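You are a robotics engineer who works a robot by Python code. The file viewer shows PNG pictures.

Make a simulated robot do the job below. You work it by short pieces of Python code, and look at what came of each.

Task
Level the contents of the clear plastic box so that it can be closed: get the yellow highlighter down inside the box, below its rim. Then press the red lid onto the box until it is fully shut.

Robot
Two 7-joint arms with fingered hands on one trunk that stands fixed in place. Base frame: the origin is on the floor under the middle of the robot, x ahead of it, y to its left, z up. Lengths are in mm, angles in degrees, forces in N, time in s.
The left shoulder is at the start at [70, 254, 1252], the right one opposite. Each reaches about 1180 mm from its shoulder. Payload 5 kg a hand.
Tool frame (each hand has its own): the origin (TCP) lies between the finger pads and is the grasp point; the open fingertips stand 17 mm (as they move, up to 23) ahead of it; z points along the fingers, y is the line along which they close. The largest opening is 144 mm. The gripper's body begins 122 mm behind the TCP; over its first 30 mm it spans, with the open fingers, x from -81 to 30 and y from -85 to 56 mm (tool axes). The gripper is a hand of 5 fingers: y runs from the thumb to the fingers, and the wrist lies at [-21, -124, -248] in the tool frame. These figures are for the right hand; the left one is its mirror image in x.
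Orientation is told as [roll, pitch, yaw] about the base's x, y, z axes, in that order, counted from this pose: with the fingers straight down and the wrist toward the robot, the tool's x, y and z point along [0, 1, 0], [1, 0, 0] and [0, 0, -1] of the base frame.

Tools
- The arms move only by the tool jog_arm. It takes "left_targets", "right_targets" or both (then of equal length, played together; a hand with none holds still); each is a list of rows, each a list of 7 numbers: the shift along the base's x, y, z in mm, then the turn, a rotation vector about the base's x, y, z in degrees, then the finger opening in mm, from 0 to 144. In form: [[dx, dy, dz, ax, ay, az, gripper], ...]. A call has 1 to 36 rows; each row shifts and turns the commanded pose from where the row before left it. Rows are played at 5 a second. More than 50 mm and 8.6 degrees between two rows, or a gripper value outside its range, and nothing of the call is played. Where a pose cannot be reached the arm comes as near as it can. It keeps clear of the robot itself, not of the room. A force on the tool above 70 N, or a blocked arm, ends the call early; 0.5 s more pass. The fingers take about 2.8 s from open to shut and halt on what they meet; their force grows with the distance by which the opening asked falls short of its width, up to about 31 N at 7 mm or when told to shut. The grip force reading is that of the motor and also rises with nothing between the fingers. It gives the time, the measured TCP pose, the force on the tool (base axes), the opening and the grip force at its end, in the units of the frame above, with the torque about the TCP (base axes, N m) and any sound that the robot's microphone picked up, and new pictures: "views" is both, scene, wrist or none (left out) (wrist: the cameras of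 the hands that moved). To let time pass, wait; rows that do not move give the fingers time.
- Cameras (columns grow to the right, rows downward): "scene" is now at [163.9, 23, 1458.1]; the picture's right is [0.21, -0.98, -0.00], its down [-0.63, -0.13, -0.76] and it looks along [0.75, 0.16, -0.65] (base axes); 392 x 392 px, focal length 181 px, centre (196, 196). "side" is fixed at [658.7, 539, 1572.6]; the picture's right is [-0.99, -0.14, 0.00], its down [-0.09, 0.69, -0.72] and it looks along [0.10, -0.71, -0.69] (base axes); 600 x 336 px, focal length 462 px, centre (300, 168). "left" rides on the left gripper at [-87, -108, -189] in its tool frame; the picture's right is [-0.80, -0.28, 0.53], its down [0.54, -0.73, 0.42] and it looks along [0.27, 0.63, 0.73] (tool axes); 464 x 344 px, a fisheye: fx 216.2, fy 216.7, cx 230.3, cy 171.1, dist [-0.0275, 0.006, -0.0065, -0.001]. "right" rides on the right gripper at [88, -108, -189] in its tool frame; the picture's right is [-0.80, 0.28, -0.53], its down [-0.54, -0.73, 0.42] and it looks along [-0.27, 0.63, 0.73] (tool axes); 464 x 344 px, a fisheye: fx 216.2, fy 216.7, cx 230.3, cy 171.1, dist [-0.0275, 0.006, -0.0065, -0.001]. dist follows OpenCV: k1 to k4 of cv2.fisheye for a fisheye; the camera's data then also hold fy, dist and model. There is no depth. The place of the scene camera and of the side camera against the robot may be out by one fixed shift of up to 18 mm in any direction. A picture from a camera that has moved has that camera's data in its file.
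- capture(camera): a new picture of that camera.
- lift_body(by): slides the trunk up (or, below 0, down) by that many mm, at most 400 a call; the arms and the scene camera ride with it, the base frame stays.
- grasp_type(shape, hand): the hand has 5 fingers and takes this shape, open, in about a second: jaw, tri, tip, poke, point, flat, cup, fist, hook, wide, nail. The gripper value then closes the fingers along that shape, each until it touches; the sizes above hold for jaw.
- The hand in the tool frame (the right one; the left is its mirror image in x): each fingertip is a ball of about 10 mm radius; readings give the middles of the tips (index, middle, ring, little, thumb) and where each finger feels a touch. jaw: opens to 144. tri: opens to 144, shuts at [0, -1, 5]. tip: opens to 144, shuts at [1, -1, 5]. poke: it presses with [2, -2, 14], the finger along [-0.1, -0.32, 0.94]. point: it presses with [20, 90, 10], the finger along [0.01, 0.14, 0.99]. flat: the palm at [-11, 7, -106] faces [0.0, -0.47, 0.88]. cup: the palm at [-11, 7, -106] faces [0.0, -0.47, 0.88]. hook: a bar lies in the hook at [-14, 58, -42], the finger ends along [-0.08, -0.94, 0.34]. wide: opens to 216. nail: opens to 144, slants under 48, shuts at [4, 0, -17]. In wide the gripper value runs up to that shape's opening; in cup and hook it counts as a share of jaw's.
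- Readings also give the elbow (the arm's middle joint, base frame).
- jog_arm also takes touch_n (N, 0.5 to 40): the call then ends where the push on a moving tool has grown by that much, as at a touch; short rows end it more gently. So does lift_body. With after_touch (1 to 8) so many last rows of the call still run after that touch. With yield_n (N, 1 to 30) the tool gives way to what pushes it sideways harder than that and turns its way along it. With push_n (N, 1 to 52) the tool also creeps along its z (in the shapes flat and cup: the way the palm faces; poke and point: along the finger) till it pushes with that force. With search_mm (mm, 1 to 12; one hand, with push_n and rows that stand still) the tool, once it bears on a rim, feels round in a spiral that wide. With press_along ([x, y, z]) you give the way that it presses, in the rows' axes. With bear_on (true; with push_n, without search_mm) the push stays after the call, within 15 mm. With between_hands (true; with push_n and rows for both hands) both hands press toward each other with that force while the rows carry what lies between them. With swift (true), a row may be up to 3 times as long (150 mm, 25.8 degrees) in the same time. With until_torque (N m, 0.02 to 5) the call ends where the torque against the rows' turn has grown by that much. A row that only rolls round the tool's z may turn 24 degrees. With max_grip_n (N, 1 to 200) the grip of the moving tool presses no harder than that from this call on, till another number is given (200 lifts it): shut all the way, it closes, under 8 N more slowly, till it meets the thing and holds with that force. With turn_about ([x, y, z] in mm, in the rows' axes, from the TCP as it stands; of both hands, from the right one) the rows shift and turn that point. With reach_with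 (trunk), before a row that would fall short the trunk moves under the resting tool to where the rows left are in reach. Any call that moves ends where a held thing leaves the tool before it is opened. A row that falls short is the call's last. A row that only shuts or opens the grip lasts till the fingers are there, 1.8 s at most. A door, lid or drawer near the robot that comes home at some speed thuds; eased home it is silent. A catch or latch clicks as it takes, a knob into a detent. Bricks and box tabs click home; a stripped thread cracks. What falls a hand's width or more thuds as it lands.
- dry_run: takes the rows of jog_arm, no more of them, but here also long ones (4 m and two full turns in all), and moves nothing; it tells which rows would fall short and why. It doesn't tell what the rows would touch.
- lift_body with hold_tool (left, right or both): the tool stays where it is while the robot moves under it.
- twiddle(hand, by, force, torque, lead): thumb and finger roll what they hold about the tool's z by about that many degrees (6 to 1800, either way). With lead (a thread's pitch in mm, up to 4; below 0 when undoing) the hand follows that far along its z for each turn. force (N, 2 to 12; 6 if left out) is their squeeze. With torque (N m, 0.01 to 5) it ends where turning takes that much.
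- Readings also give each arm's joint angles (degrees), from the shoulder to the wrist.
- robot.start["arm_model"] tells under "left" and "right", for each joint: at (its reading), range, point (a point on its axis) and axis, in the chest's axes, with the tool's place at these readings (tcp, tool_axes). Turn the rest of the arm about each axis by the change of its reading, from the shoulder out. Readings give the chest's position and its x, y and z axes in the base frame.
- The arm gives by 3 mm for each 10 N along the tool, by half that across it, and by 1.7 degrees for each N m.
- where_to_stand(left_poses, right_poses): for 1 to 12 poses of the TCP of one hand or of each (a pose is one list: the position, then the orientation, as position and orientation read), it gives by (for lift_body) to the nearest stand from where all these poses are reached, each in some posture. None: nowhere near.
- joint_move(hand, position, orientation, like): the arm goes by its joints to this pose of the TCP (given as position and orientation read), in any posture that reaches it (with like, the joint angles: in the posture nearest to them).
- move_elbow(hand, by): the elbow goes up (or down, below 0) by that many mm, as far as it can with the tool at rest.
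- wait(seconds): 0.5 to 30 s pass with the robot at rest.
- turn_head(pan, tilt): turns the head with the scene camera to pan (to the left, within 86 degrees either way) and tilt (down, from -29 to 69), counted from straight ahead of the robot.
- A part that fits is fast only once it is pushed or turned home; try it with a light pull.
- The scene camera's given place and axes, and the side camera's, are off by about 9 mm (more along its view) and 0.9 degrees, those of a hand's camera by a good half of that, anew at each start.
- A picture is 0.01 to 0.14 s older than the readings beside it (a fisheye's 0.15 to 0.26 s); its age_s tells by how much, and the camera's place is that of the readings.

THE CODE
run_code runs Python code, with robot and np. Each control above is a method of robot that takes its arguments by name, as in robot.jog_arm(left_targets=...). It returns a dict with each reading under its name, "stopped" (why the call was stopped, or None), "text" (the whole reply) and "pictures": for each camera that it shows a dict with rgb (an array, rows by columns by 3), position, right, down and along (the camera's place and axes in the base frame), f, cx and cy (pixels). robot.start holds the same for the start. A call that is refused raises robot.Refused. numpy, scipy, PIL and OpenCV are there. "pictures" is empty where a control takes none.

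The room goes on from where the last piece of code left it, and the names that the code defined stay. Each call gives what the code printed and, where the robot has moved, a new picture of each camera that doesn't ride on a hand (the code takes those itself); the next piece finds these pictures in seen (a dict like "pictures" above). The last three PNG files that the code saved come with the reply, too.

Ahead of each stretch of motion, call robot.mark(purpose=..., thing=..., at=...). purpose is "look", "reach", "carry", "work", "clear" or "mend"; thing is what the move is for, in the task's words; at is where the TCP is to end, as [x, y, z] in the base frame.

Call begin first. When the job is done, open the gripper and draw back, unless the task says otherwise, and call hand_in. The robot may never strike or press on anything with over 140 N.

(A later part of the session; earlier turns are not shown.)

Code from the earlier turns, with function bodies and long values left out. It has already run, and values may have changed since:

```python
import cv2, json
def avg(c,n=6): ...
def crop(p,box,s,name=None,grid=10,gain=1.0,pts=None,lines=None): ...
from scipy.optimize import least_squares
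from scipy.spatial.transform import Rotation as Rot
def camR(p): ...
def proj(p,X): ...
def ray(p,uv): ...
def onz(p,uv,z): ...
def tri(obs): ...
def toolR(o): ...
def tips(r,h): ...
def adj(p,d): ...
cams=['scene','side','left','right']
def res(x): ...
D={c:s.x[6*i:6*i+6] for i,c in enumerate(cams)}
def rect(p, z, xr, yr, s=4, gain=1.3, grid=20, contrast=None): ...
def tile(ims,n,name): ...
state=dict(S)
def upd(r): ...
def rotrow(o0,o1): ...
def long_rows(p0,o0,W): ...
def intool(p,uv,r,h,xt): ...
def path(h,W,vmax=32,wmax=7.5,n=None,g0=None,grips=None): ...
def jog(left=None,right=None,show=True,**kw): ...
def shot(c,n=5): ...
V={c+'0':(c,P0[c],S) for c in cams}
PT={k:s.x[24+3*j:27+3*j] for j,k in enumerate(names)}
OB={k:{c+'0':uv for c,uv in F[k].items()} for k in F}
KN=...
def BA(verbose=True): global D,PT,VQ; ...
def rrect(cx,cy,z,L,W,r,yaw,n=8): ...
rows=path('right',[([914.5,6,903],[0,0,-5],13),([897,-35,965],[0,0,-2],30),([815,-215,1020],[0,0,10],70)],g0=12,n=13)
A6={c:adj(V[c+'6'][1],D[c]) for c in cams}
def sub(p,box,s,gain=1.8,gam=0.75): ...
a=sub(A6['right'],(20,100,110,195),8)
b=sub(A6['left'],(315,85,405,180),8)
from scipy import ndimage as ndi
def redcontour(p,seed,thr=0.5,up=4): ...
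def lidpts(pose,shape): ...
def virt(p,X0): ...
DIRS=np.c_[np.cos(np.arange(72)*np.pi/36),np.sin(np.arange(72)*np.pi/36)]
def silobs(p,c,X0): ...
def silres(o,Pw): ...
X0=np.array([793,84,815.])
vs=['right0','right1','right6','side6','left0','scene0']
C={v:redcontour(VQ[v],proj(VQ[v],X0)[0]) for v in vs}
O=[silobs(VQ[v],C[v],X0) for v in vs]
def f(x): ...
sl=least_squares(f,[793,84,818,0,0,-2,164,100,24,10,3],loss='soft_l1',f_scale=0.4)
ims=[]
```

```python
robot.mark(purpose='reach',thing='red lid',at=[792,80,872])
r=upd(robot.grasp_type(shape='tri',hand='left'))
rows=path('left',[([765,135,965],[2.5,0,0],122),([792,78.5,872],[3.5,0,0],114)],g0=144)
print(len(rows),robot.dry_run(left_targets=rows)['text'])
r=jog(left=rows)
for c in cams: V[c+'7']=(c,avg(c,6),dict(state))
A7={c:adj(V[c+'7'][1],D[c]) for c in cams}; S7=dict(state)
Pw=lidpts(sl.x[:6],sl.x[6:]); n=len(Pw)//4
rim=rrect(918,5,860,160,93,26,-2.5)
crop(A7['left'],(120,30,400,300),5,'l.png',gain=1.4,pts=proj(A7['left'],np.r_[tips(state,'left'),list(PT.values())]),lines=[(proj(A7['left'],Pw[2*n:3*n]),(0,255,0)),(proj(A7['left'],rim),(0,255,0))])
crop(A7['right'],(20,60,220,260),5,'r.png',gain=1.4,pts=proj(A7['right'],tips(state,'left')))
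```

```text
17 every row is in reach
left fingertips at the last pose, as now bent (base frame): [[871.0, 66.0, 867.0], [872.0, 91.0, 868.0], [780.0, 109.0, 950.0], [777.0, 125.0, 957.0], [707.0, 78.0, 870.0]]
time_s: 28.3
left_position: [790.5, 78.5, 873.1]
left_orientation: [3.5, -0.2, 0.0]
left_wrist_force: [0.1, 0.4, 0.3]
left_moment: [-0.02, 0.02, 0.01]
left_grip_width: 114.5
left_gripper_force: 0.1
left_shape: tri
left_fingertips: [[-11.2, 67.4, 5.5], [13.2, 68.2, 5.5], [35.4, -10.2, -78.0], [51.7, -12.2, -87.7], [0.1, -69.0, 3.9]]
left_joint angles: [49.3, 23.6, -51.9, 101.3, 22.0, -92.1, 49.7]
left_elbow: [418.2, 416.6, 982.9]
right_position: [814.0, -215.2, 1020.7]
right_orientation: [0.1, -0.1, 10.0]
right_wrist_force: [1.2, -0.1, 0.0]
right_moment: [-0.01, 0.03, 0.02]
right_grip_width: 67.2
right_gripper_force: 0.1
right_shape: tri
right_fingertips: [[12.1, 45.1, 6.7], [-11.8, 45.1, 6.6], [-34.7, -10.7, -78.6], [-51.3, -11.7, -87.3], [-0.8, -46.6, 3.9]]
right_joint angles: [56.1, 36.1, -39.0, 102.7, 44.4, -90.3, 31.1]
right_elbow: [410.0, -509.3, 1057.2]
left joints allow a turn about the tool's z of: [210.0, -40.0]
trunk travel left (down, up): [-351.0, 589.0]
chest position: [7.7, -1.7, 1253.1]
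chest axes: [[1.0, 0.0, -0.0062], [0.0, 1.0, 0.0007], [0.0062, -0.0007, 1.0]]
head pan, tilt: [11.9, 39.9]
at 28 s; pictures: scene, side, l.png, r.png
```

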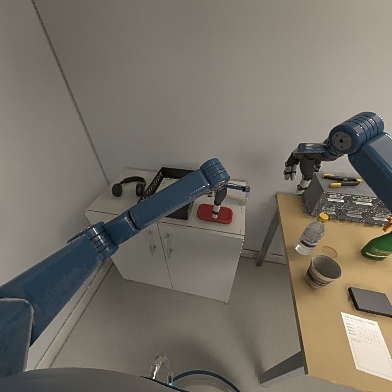

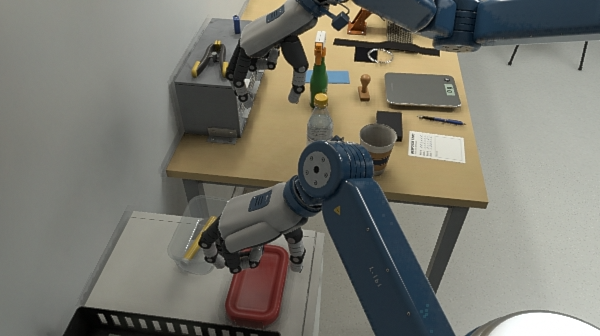

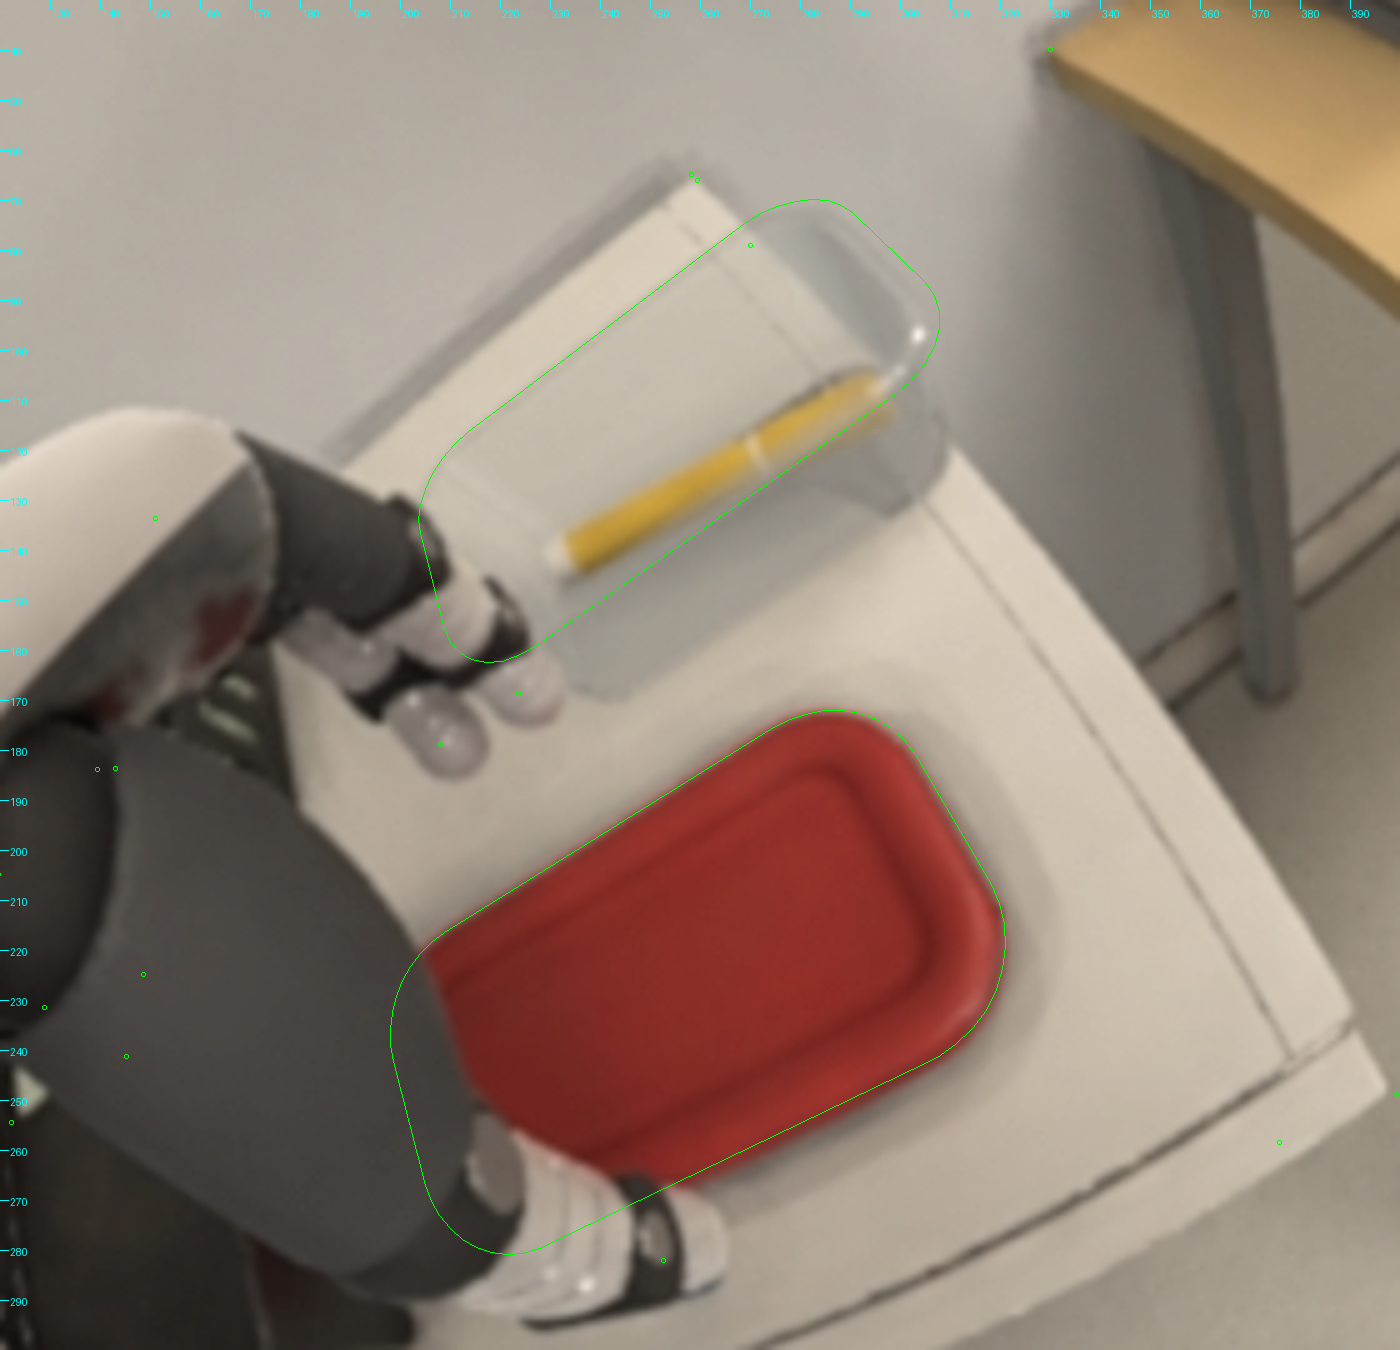

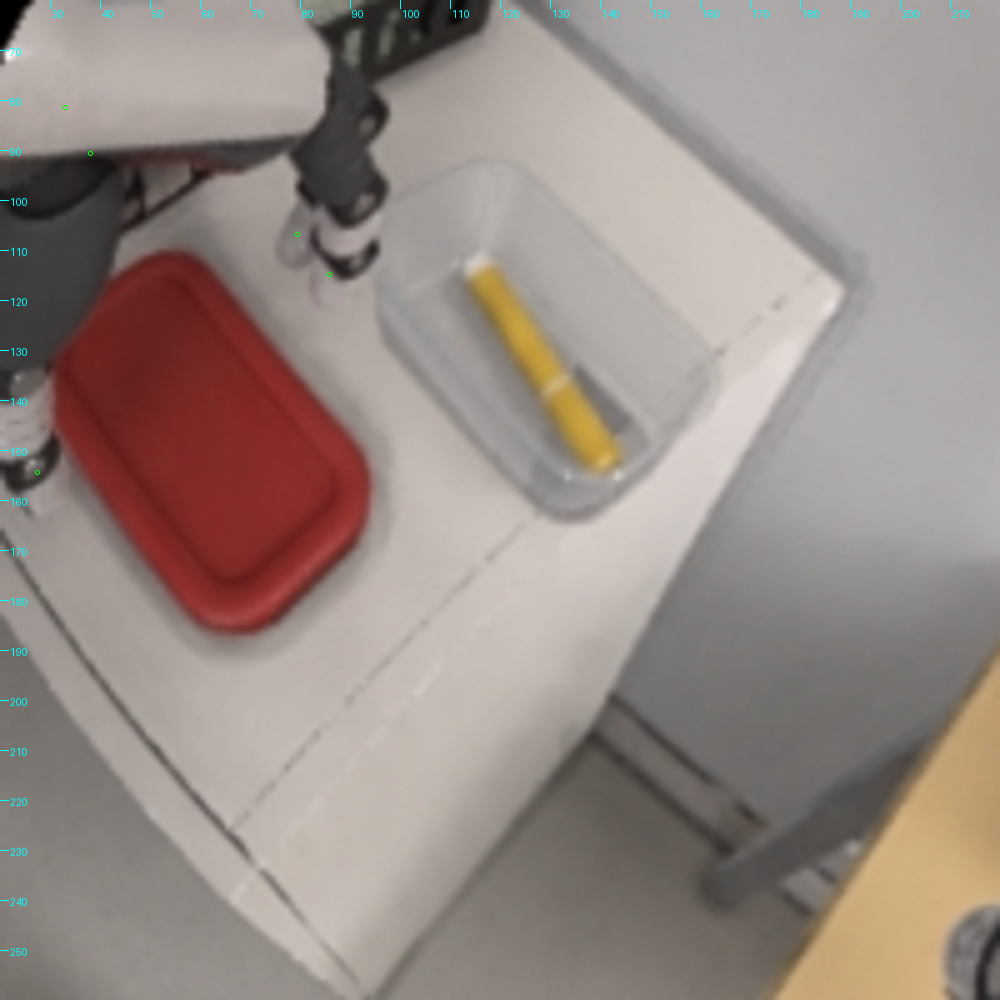

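```python
for k,uv in {'cab_far':(258.6,66),'seam':(391,234),'doortop':(397.3,247),'table':(330,40)}.items(): OB[k]['left7']=uv
t7=tips(S7,'left')
KN+=[(t7[0],'left7',(225,168.3),1),(t7[1],'left7',(210.5,178.6),1)]
for v in ['left0','left7']:
    c,p,st=V[v]; R=toolR(st['left_orientation']); print(v,R.T@(p['position']-st['left_position']))
BA(False)
for k in ['cab_far','seam','doortop','table']: print(k,PT[k],[(v,(proj(VQ[v],PT[k])[0]-uv).round(1).tolist()) for v,uv in OB[k].items()])
print(proj(VQ['left7'],t7))
crop(VQ['side7'],(190,190,320,290),9,'side.png',gain=1.4,pts=proj(VQ['side7'],t7))
crop(VQ['right7'],(10,70,120,180),9,'r.png',gain=1.4,pts=proj(VQ['right7'],t7))
tile([rect(VQ[c],819,(720,880),(-40,200),s=3) for c in ['left7','right7','right1','side6']],2,'b.png')
```

```text
left0 [ -87.7 -108.1 -189.5]
left7 [ -87.4 -107.1 -189.5]
scene [-5.12, 3.37, 17.98, -0.01, 1.02, -0.2]
side [6.2, 8.19, 0.33, 0.1, -0.07, -0.12]
left [1.03, -3.22, 5.92, 0.75, 0.17, 0.03]
right [-2.17, 6.14, 4.01, -0.02, 0.41, -0.36]
cab_far [1100.6  -59.8  800.6] [('left0', [0.1, 0.4]), ('right0', [0.4, -0.0]), ('scene0', [0.1, -0.2]), ('side0', [0.0, 0.3]), ('right1', [-0.3, -0.3]), ('right6', [0.3, -0.2]), ('left7', [0.0, -0.4])]
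seam [699.3 -58.7 800.3] [('left0', [-0.4, -0.5]), ('right0', [-0.1, 0.4]), ('scene0', [0.2, -0.4]), ('side0', [0.5, 0.4]), ('right1', [0.2, -0.0]), ('left7', [0.1, -0.1])]
doortop [681.8 -58.2 799.3] [('left0', [-0.6, -0.3]), ('right0', [-0.1, 0.5]), ('scene0', [0.3, -0.2]), ('side0', [0.1, -0.1]), ('right1', [0.6, 0.1]), ('left7', [0.2, 0.3])]
table [1105.4 -251.3  740.7] [('left0', [0.0, -0.0]), ('right0', [0.3, -0.2]), ('scene0', [-0.4, 0.2]), ('side0', [0.2, 0.0]), ('scene1', [0.5, -0.1]), ('left7', [-0.1, 0.2])]
[[224.9 168.3]
 [209.6 178.3]
 [151.7 223.4]
 [132.2 229.9]
 [253.5 279.5]]
at 28 s; pictures: side.png, r.png, b.png
```

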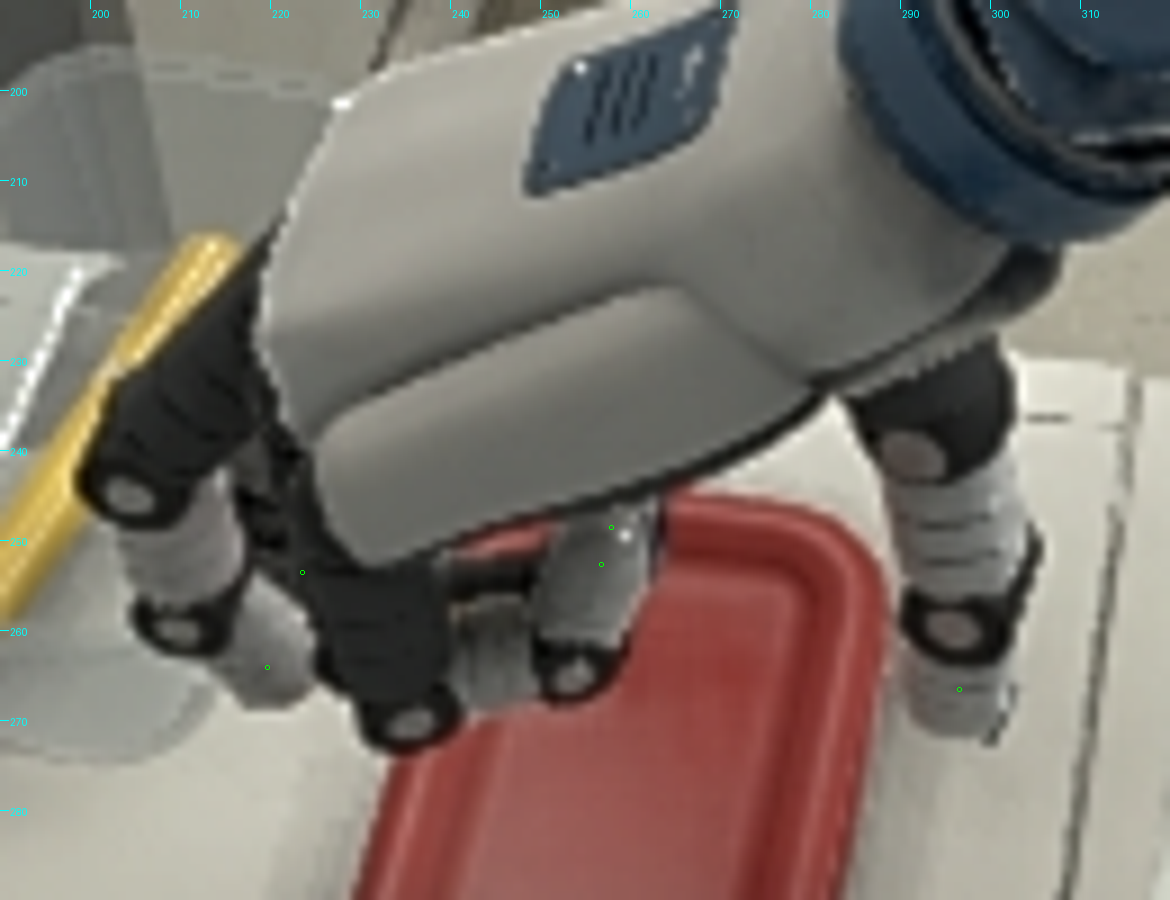

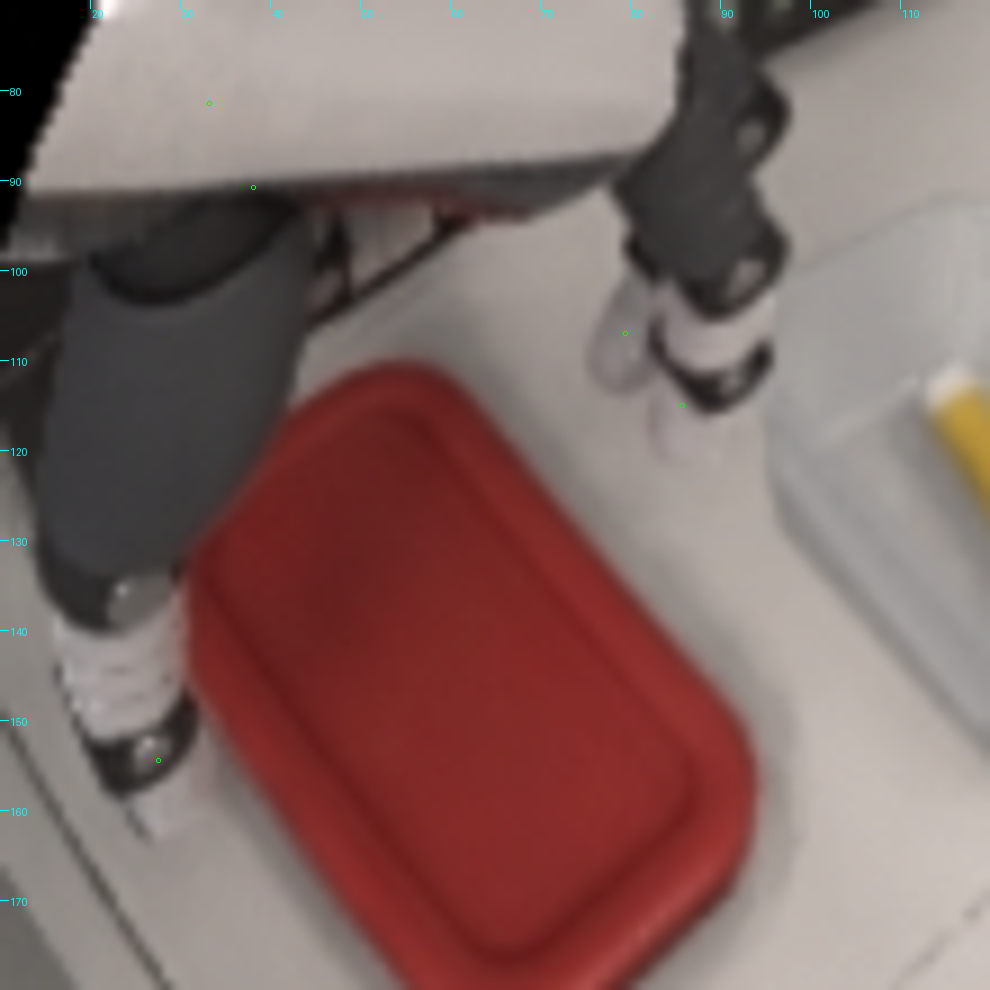

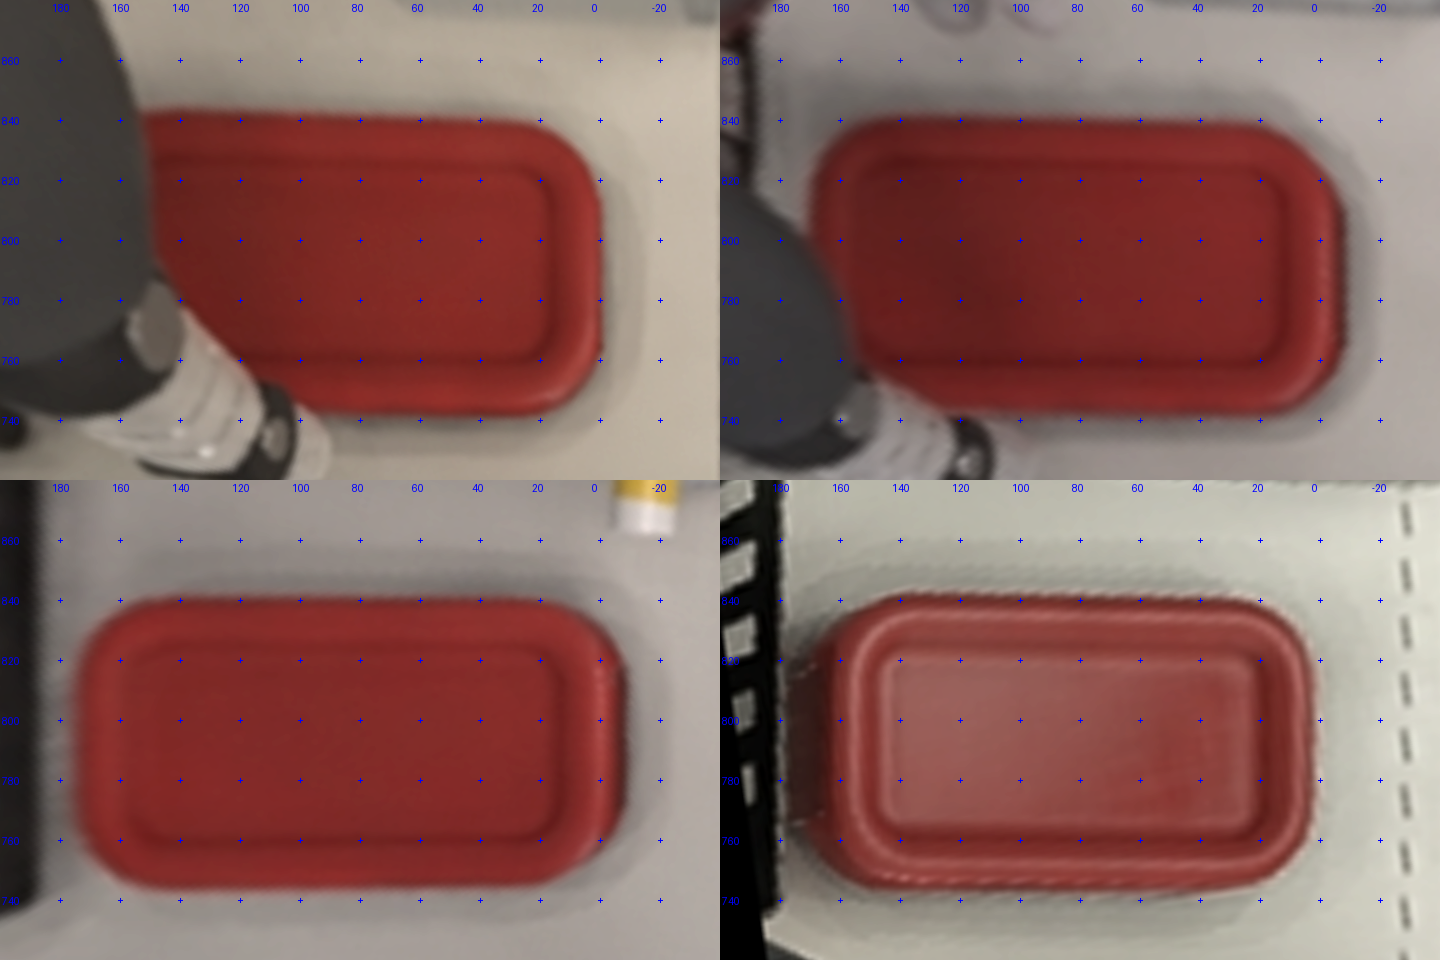

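```python
robot.mark(purpose='reach',thing='red lid',at=[792.5,82,821])
rows=[[0.2,0.6,-7,0,0,0,113],[0.3,1.0,-13,0,0,0,112],[0.2,1.0,-13,0,0,0,111],[0,0.7,-10,0,0,0,110],[0,0.3,-5.5,0,0,0,110],[0,0.1,-2.5,0,0,0,110]]
r=jog(left=rows,touch_n=2.5)
if not r['stopped']:
    r=jog(left=[[0,0,0,0,0,0,80],[0,0,0,0,0,0,80]],max_grip_n=14)
A8={c:shot(c) for c in cams}; S8=dict(state)
crop(A8['left'],(150,80,380,320),5,'l.png',gain=1.4,pts=proj(A8['left'],tips(state,'left')))
crop(A8['right'],(10,80,130,200),8,'r.png',gain=1.4,pts=proj(A8['right'],tips(state,'left')))
crop(A8['side'],(190,220,320,336),8,'side.png',gain=1.4)
```

```text
time_s: 30.8
left_position: [791.5, 81.6, 822.8]
left_orientation: [3.5, -0.2, -0.1]
left_wrist_force: [-0.7, 0.0, 0.1]
left_moment: [-0.01, -0.01, 0.0]
left_grip_width: 111.3
left_gripper_force: 0.0
left_shape: tri
left_fingertips: [[-11.4, 65.5, 5.3], [12.9, 66.4, 6.3], [35.4, -10.2, -78.0], [51.7, -12.2, -87.7], [-0.2, -67.2, 3.3]]
left_joint angles: [46.0, 23.9, -52.9, 99.2, 19.4, -87.4, 50.0]
left_elbow: [401.2, 419.0, 960.3]
right_position: [814.0, -215.2, 1020.6]
right_orientation: [0.1, -0.1, 10.0]
right_wrist_force: [0.0, 1.0, -0.2]
right_moment: [-0.03, 0.02, -0.03]
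right_grip_width: 67.2
right_gripper_force: 0.1
right_shape: tri
right_fingertips: [[12.1, 45.1, 6.7], [-11.8, 45.1, 6.6], [-34.7, -10.7, -78.6], [-51.3, -11.7, -87.3], [-0.8, -46.6, 3.9]]
right_joint angles: [56.1, 36.1, -39.0, 102.7, 44.4, -90.3, 31.1]
right_elbow: [410.0, -509.3, 1057.2]
left joints allow a turn about the tool's z of: [210.0, -50.0]
trunk travel left (down, up): [-351.0, 589.0]
chest position: [7.8, -1.6, 1253.1]
chest axes: [[1.0, 0.0, -0.0062], [0.0, 1.0, 0.0007], [0.0062, -0.0007, 1.0]]
head pan, tilt: [11.9, 39.9]
time_s: 32.4
left_position: [791.5, 81.8, 822.9]
left_orientation: [3.5, -0.2, -0.1]
left_wrist_force: [-0.4, -0.6, -0.1]
left_mean force: [0.05, -0.07, 0.07]
left_moment: [0.03, -0.01, 0.01]
left_grip_width: 90.3
left_gripper_force: 14.1
left_shape: tri
left_fingertips: [[-12.2, 55.4, 6.4], [11.9, 53.9, 5.0], [34.7, -10.0, -87.0], [51.3, -10.4, -96.0], [-0.6, -57.9, 3.8]]
left_touch: [[-11.9, 47.5, 4.9], [11.6, 48.4, 4.0], -, -, [-0.2, -49.7, 4.1]]
left_joint angles: [46.0, 23.9, -52.9, 99.2, 19.4, -87.4, 50.0]
left_elbow: [401.2, 419.0, 960.3]
right_position: [814.1, -215.2, 1020.6]
right_orientation: [0.1, -0.1, 10.0]
right_wrist_force: [-0.1, 0.6, 0.0]
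right_mean force: [-0.14, -0.13, 0.25]
right_moment: [0.04, 0.0, -0.05]
right_grip_width: 67.2
right_gripper_force: 0.1
right_shape: tri
right_fingertips: [[12.1, 45.1, 6.7], [-11.8, 45.1, 6.6], [-34.7, -10.7, -78.6], [-51.3, -11.7, -87.3], [-0.8, -46.6, 3.9]]
right_joint angles: [56.1, 36.1, -39.0, 102.7, 44.4, -90.3, 31.1]
right_elbow: [410.0, -509.3, 1057.2]
left joints allow a turn about the tool's z of: [210.0, -50.0]
trunk travel left (down, up): [-351.0, 589.0]
chest position: [7.8, -1.6, 1253.1]
chest axes: [[1.0, 0.0, -0.0062], [0.0, 1.0, 0.0007], [0.0062, -0.0007, 1.0]]
head pan, tilt: [11.9, 39.9]
at 32 s; pictures: scene, side, l.png, r.png, side.png
```

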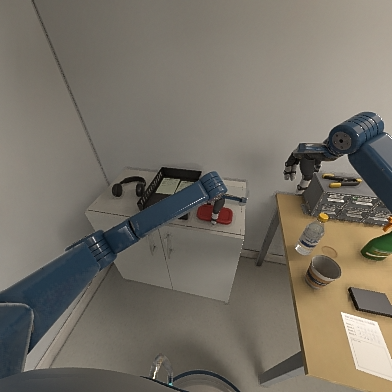

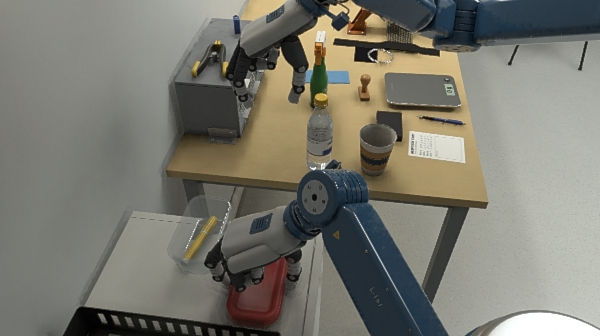

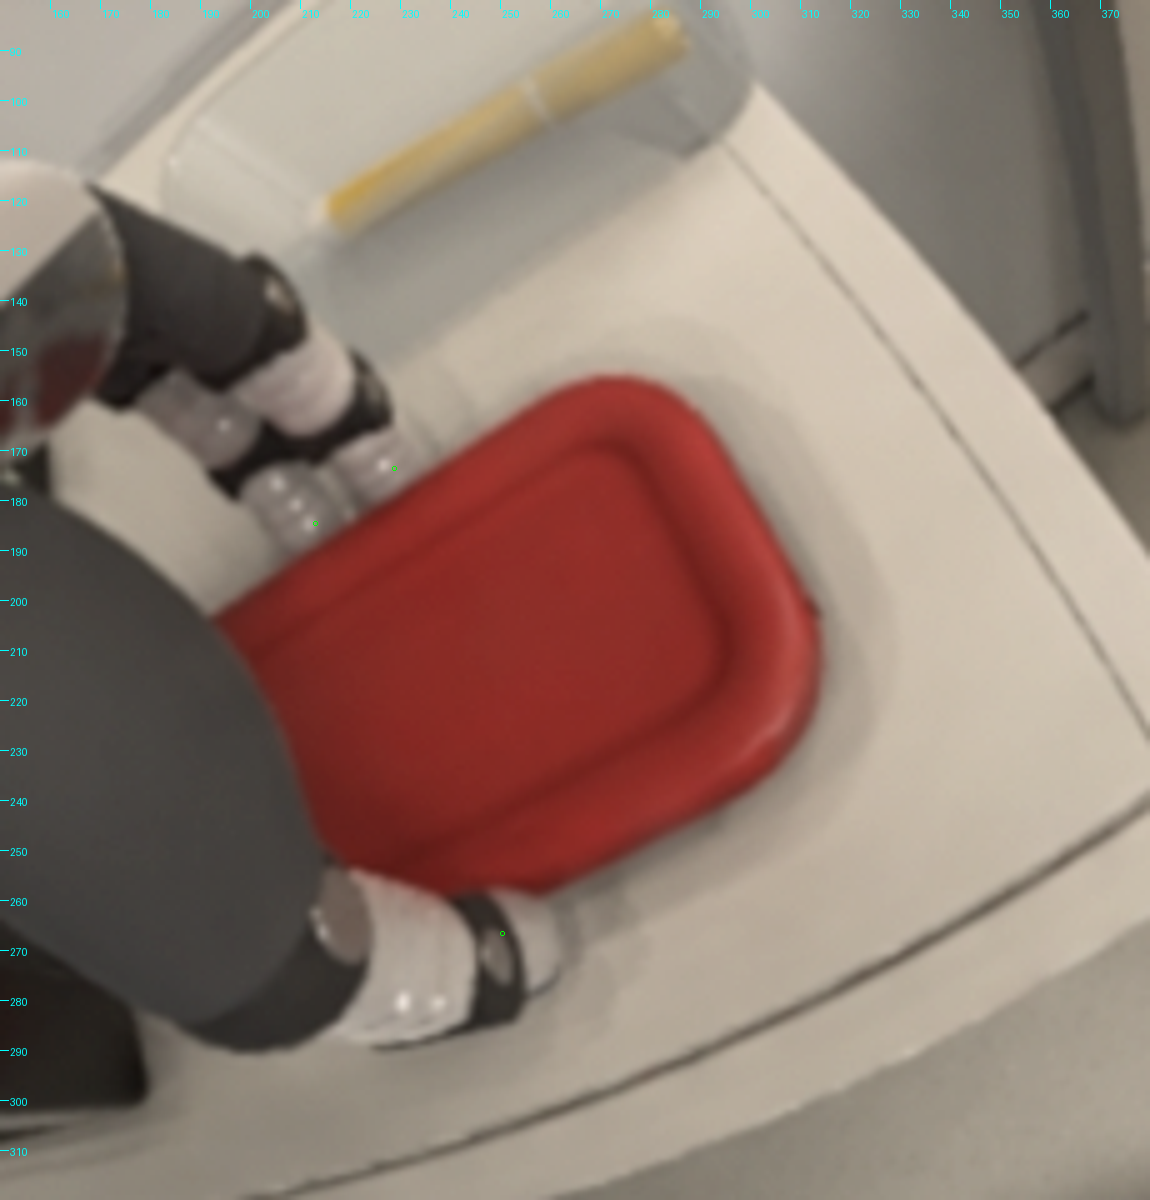

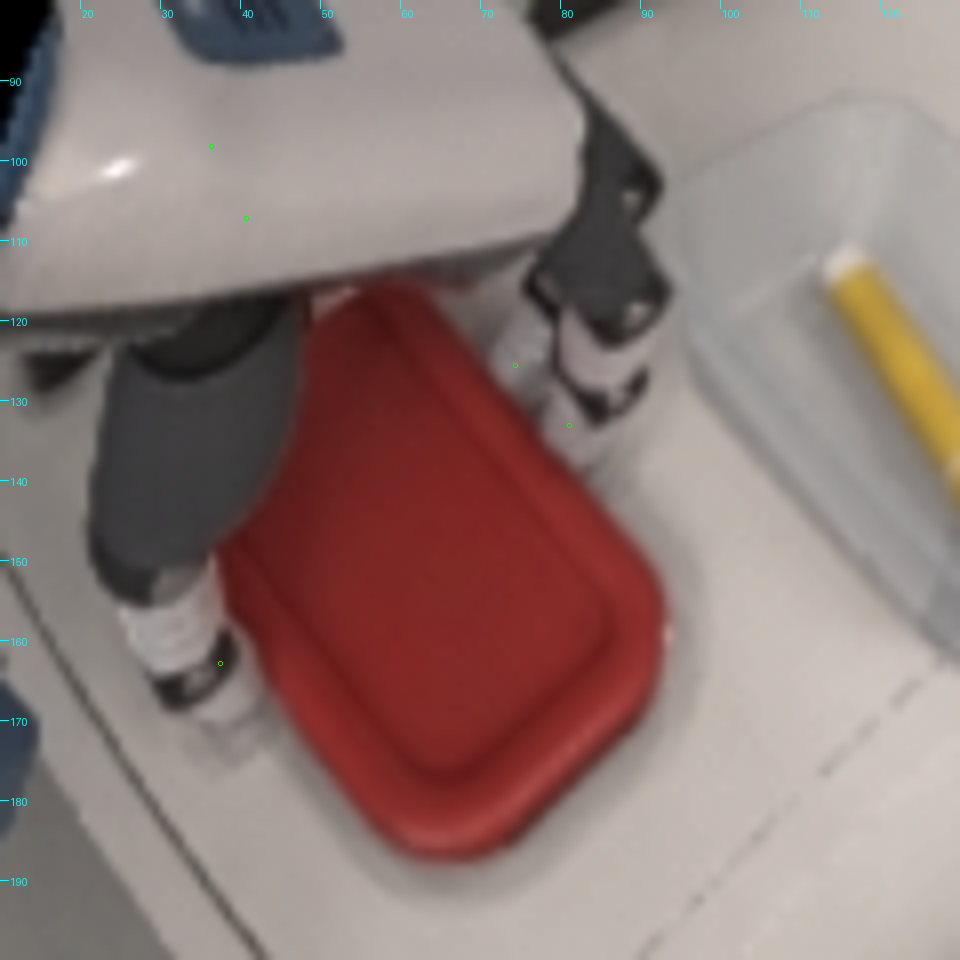

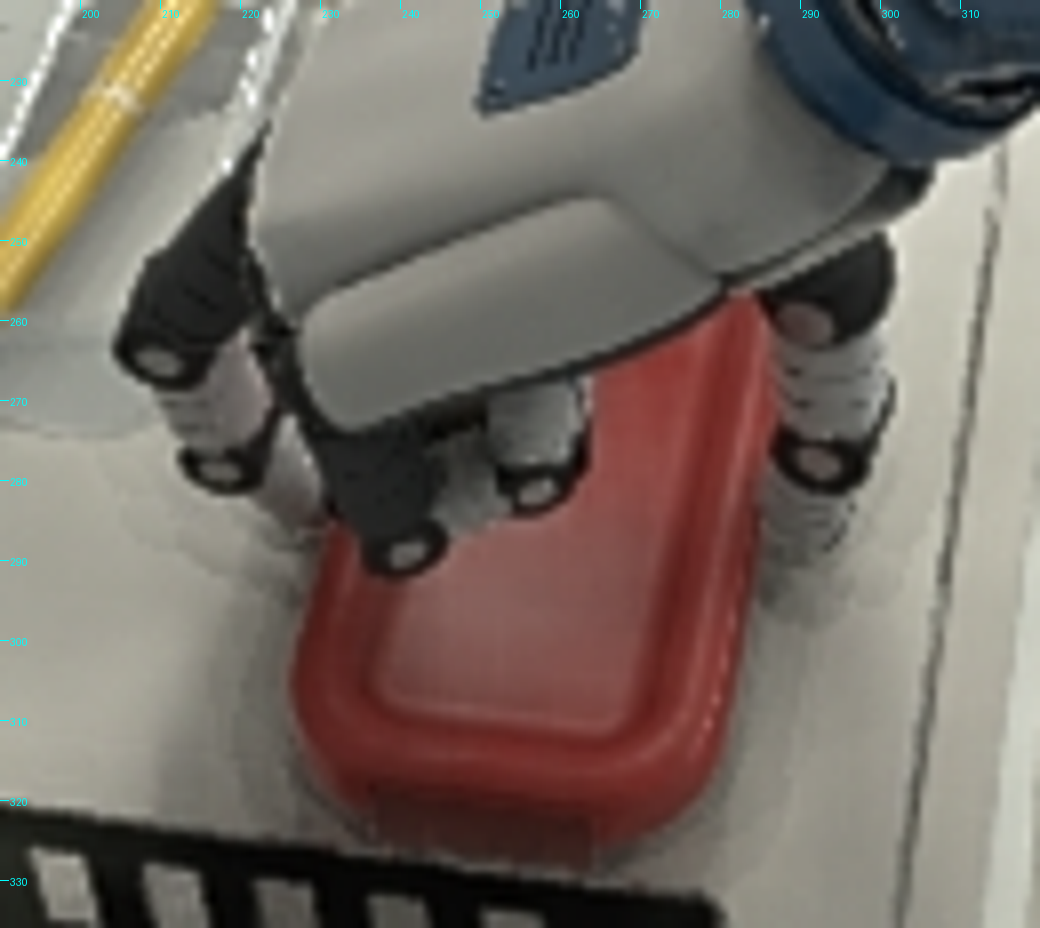

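```python
robot.mark(purpose='carry',thing='red lid',at=[918.5,5,903])
rows=path('left',[([791.5,82,852],[3,0,0],80),([800,77,893],[1.5,0,-0.3],80),([862,38,916],[0,0,-1.5],80),([918.5,5,903],[0,0,-2.5],80)],g0=80,vmax=22)
print(len(rows),robot.dry_run(left_targets=rows)['text'])
r=jog(left=rows)
for c in cams: V[c+'9']=(c,avg(c,6),dict(state))
A9={c:adj(V[c+'9'][1],D[c]) for c in cams}; S9=dict(state)
crop(A9['left'],(170,120,360,310),6,'l.png',gain=1.4)
crop(A9['right'],(75,65,185,175),10,'r.png',gain=1.4)
crop(A9['side'],(140,160,260,285),9,'side.png',gain=1.4)
```

```text
13 every row is in reach
left fingertips at the last pose, as now bent (base frame): [[973.0, -10.0, 896.0], [974.0, 14.0, 897.0], [910.0, 40.0, 990.0], [911.0, 56.0, 998.0], [860.0, 7.0, 898.0]]
time_s: 35.5
left_position: [917.3, 5.2, 901.7]
left_orientation: [0.1, 0.2, -2.4]
left_wrist_force: [-0.5, -0.3, 0.6]
left_moment: [-0.03, 0.01, 0.01]
left_grip_width: 90.2
left_gripper_force: 13.9
left_shape: tri
left_fingertips: [[-12.2, 55.4, 6.4], [11.9, 53.9, 5.0], [34.9, -6.6, -92.3], [51.9, -8.9, -99.8], [-0.6, -57.9, 3.8]]
left_touch: [[-12.3, 47.6, 4.8], [11.9, 48.1, 5.5], -, -, [0.5, -49.9, 3.9]]
left_joint angles: [59.5, 10.7, -50.8, 74.8, 25.1, -81.3, 41.7]
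left_elbow: [482.9, 314.0, 1037.1]
right_position: [814.1, -215.5, 1020.6]
right_orientation: [0.1, -0.1, 10.0]
right_wrist_force: [0.4, 1.0, -0.3]
right_moment: [0.0, -0.01, -0.01]
right_grip_width: 67.2
right_gripper_force: 0.0
right_shape: tri
right_fingertips: [[12.1, 45.1, 6.7], [-11.8, 45.1, 6.6], [-34.7, -10.7, -78.6], [-51.3, -11.7, -87.3], [-0.8, -46.6, 3.9]]
right_joint angles: [56.0, 36.1, -39.0, 102.8, 44.4, -90.3, 31.2]
right_elbow: [409.2, -510.3, 1056.5]
left joints allow a turn about the tool's z of: [90.0, -80.0]
trunk travel left (down, up): [-351.0, 589.0]
chest position: [8.1, -1.1, 1254.5]
chest axes: [[1.0, 0.0, -0.0068], [0.0, 1.0, 0.0012], [0.0068, -0.0012, 1.0]]
head pan, tilt: [11.9, 39.9]
at 35 s; pictures: scene, side, l.png, r.png, side.png
```

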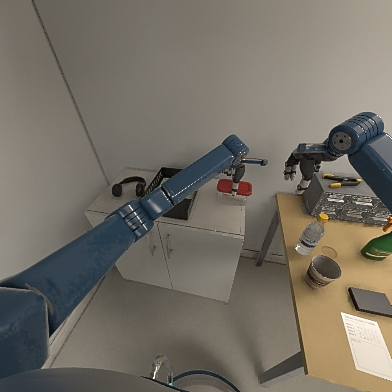

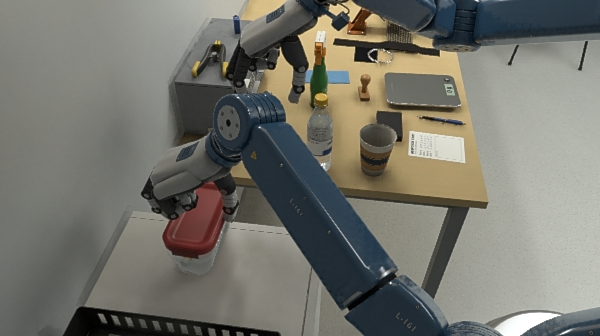

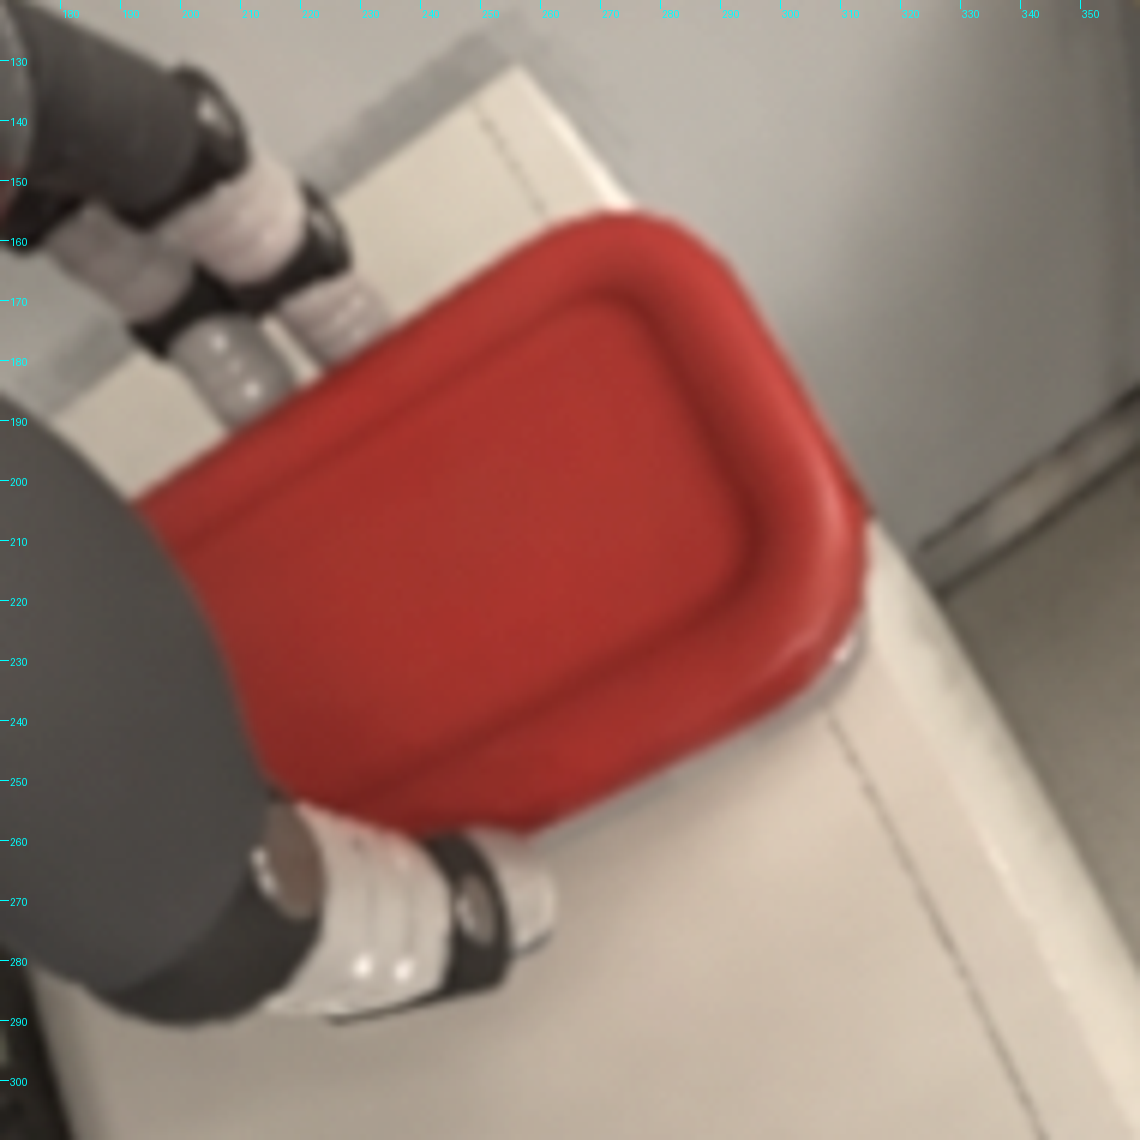

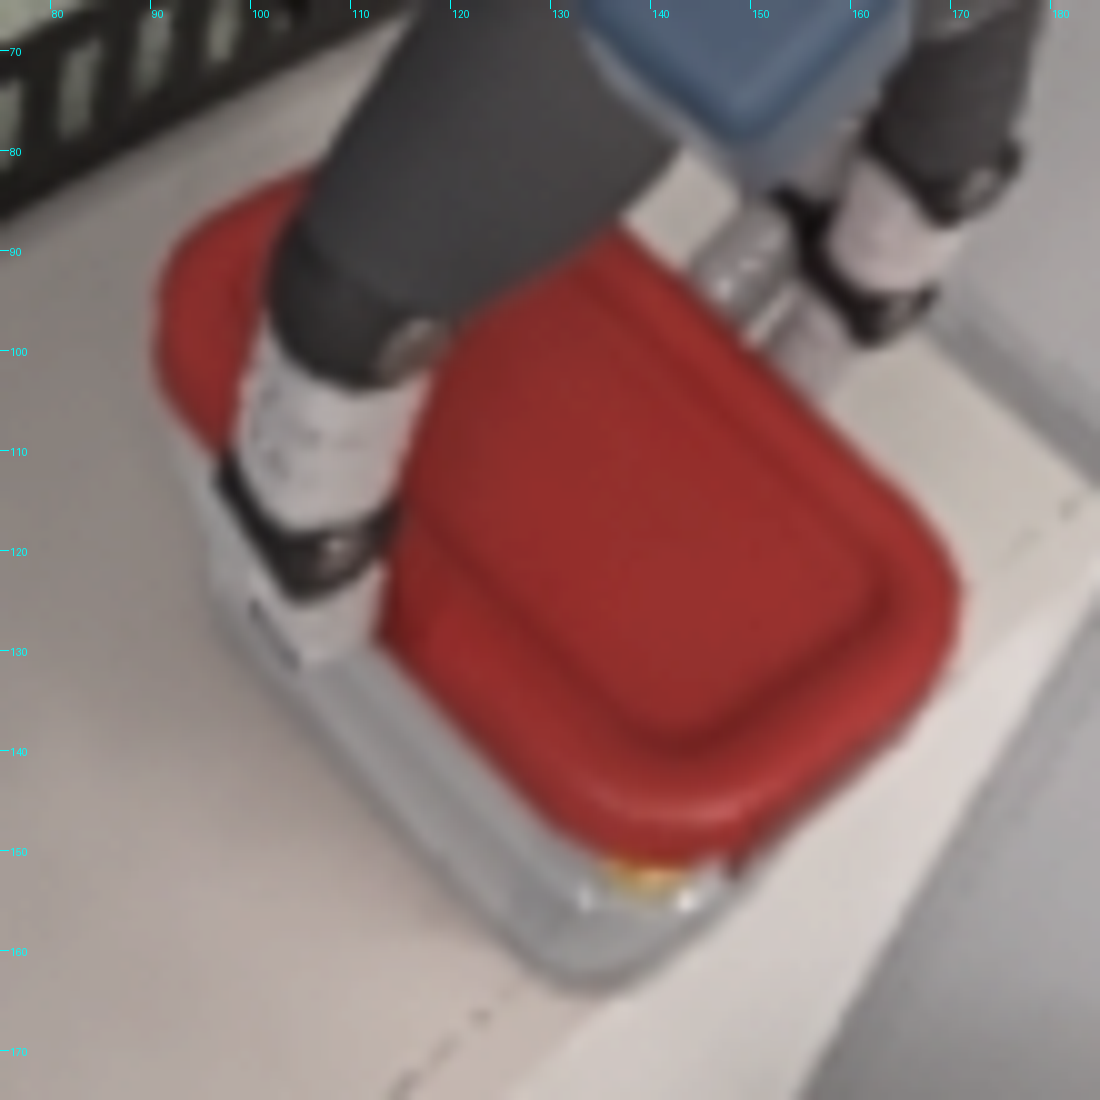

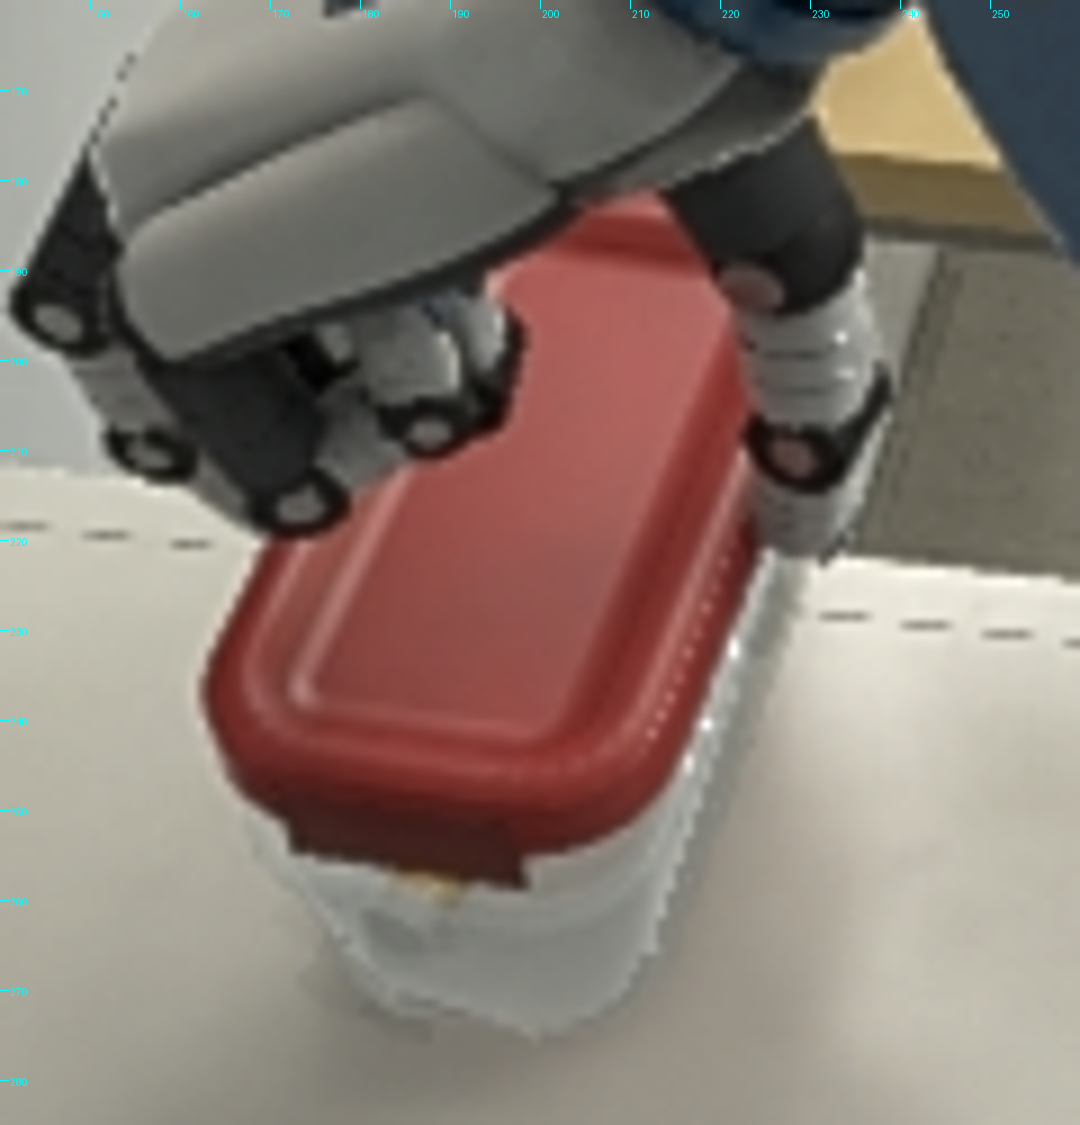

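```python
OB['cab_far']['left9']=(256.3,130.6)
BA(False)
print(tri([(VQ['right9'],(148.3,152.7)),(VQ['left9'],(315.5,205.7))]))
for z in [870,875,880,885,890]:
    print(z,'+y tab',onz(VQ['side9'],(172.4,254.6),z),onz(VQ['side9'],(198.6,258.7),z),' -y tab R',onz(VQ['right9'],(148.3,152.7),z),onz(VQ['right9'],(165.5,138.8),z),'L',onz(VQ['left9'],(315.5,205.7),z))
sub(VQ['scene9'],(210,170,260,210),20).save('scene.png')
a=sub(VQ['left9'],(265,145,330,240),9); 
p8=A8['left']; b=sub(p8,(265,145,330,240),9)
tile([b,a],2,'l.png')
sub(VQ['right9'],(120,110,180,170),16).save('r.png')
```

```text
scene [-5.2, 3.26, 18.01, -0.01, 1.02, -0.21]
side [5.82, 8.15, 0.38, 0.1, -0.09, -0.12]
left [0.87, -3.34, 5.88, 0.75, 0.17, 0.01]
right [-2.19, 6.12, 4.02, -0.0, 0.41, -0.37]
(array([891.7, -75.3, 870.5]), [array([-0.2, -0. ]), array([ 0.1, -0.4])])
870 +y tab [948.9  84.2 870. ] [899.1  86.5 870. ]  -y tab R [892.3 -75.5 870. ] [941.5 -77.8 870. ] L [891.6 -75.  870. ]
875 +y tab [946.8  87.5 875. ] [897.3  89.7 875. ]  -y tab R [889.3 -76.6 875. ] [937.7 -78.9 875. ] L [889.8 -75.1 875. ]
880 +y tab [944.7  90.8 880. ] [895.6  93.  880. ]  -y tab R [886.2 -77.8 880. ] [934. -80. 880.] L [888.  -75.2 880. ]
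885 +y tab [942.6  94.1 885. ] [893.8  96.3 885. ]  -y tab R [883.2 -78.9 885. ] [930.2 -81.1 885. ] L [886.2 -75.3 885. ]
890 +y tab [940.4  97.4 890. ] [892.   99.6 890. ]  -y tab R [880.1 -80.1 890. ] [926.4 -82.3 890. ] L [884.4 -75.4 890. ]
at 35 s; pictures: scene.png, l.png, r.png
```

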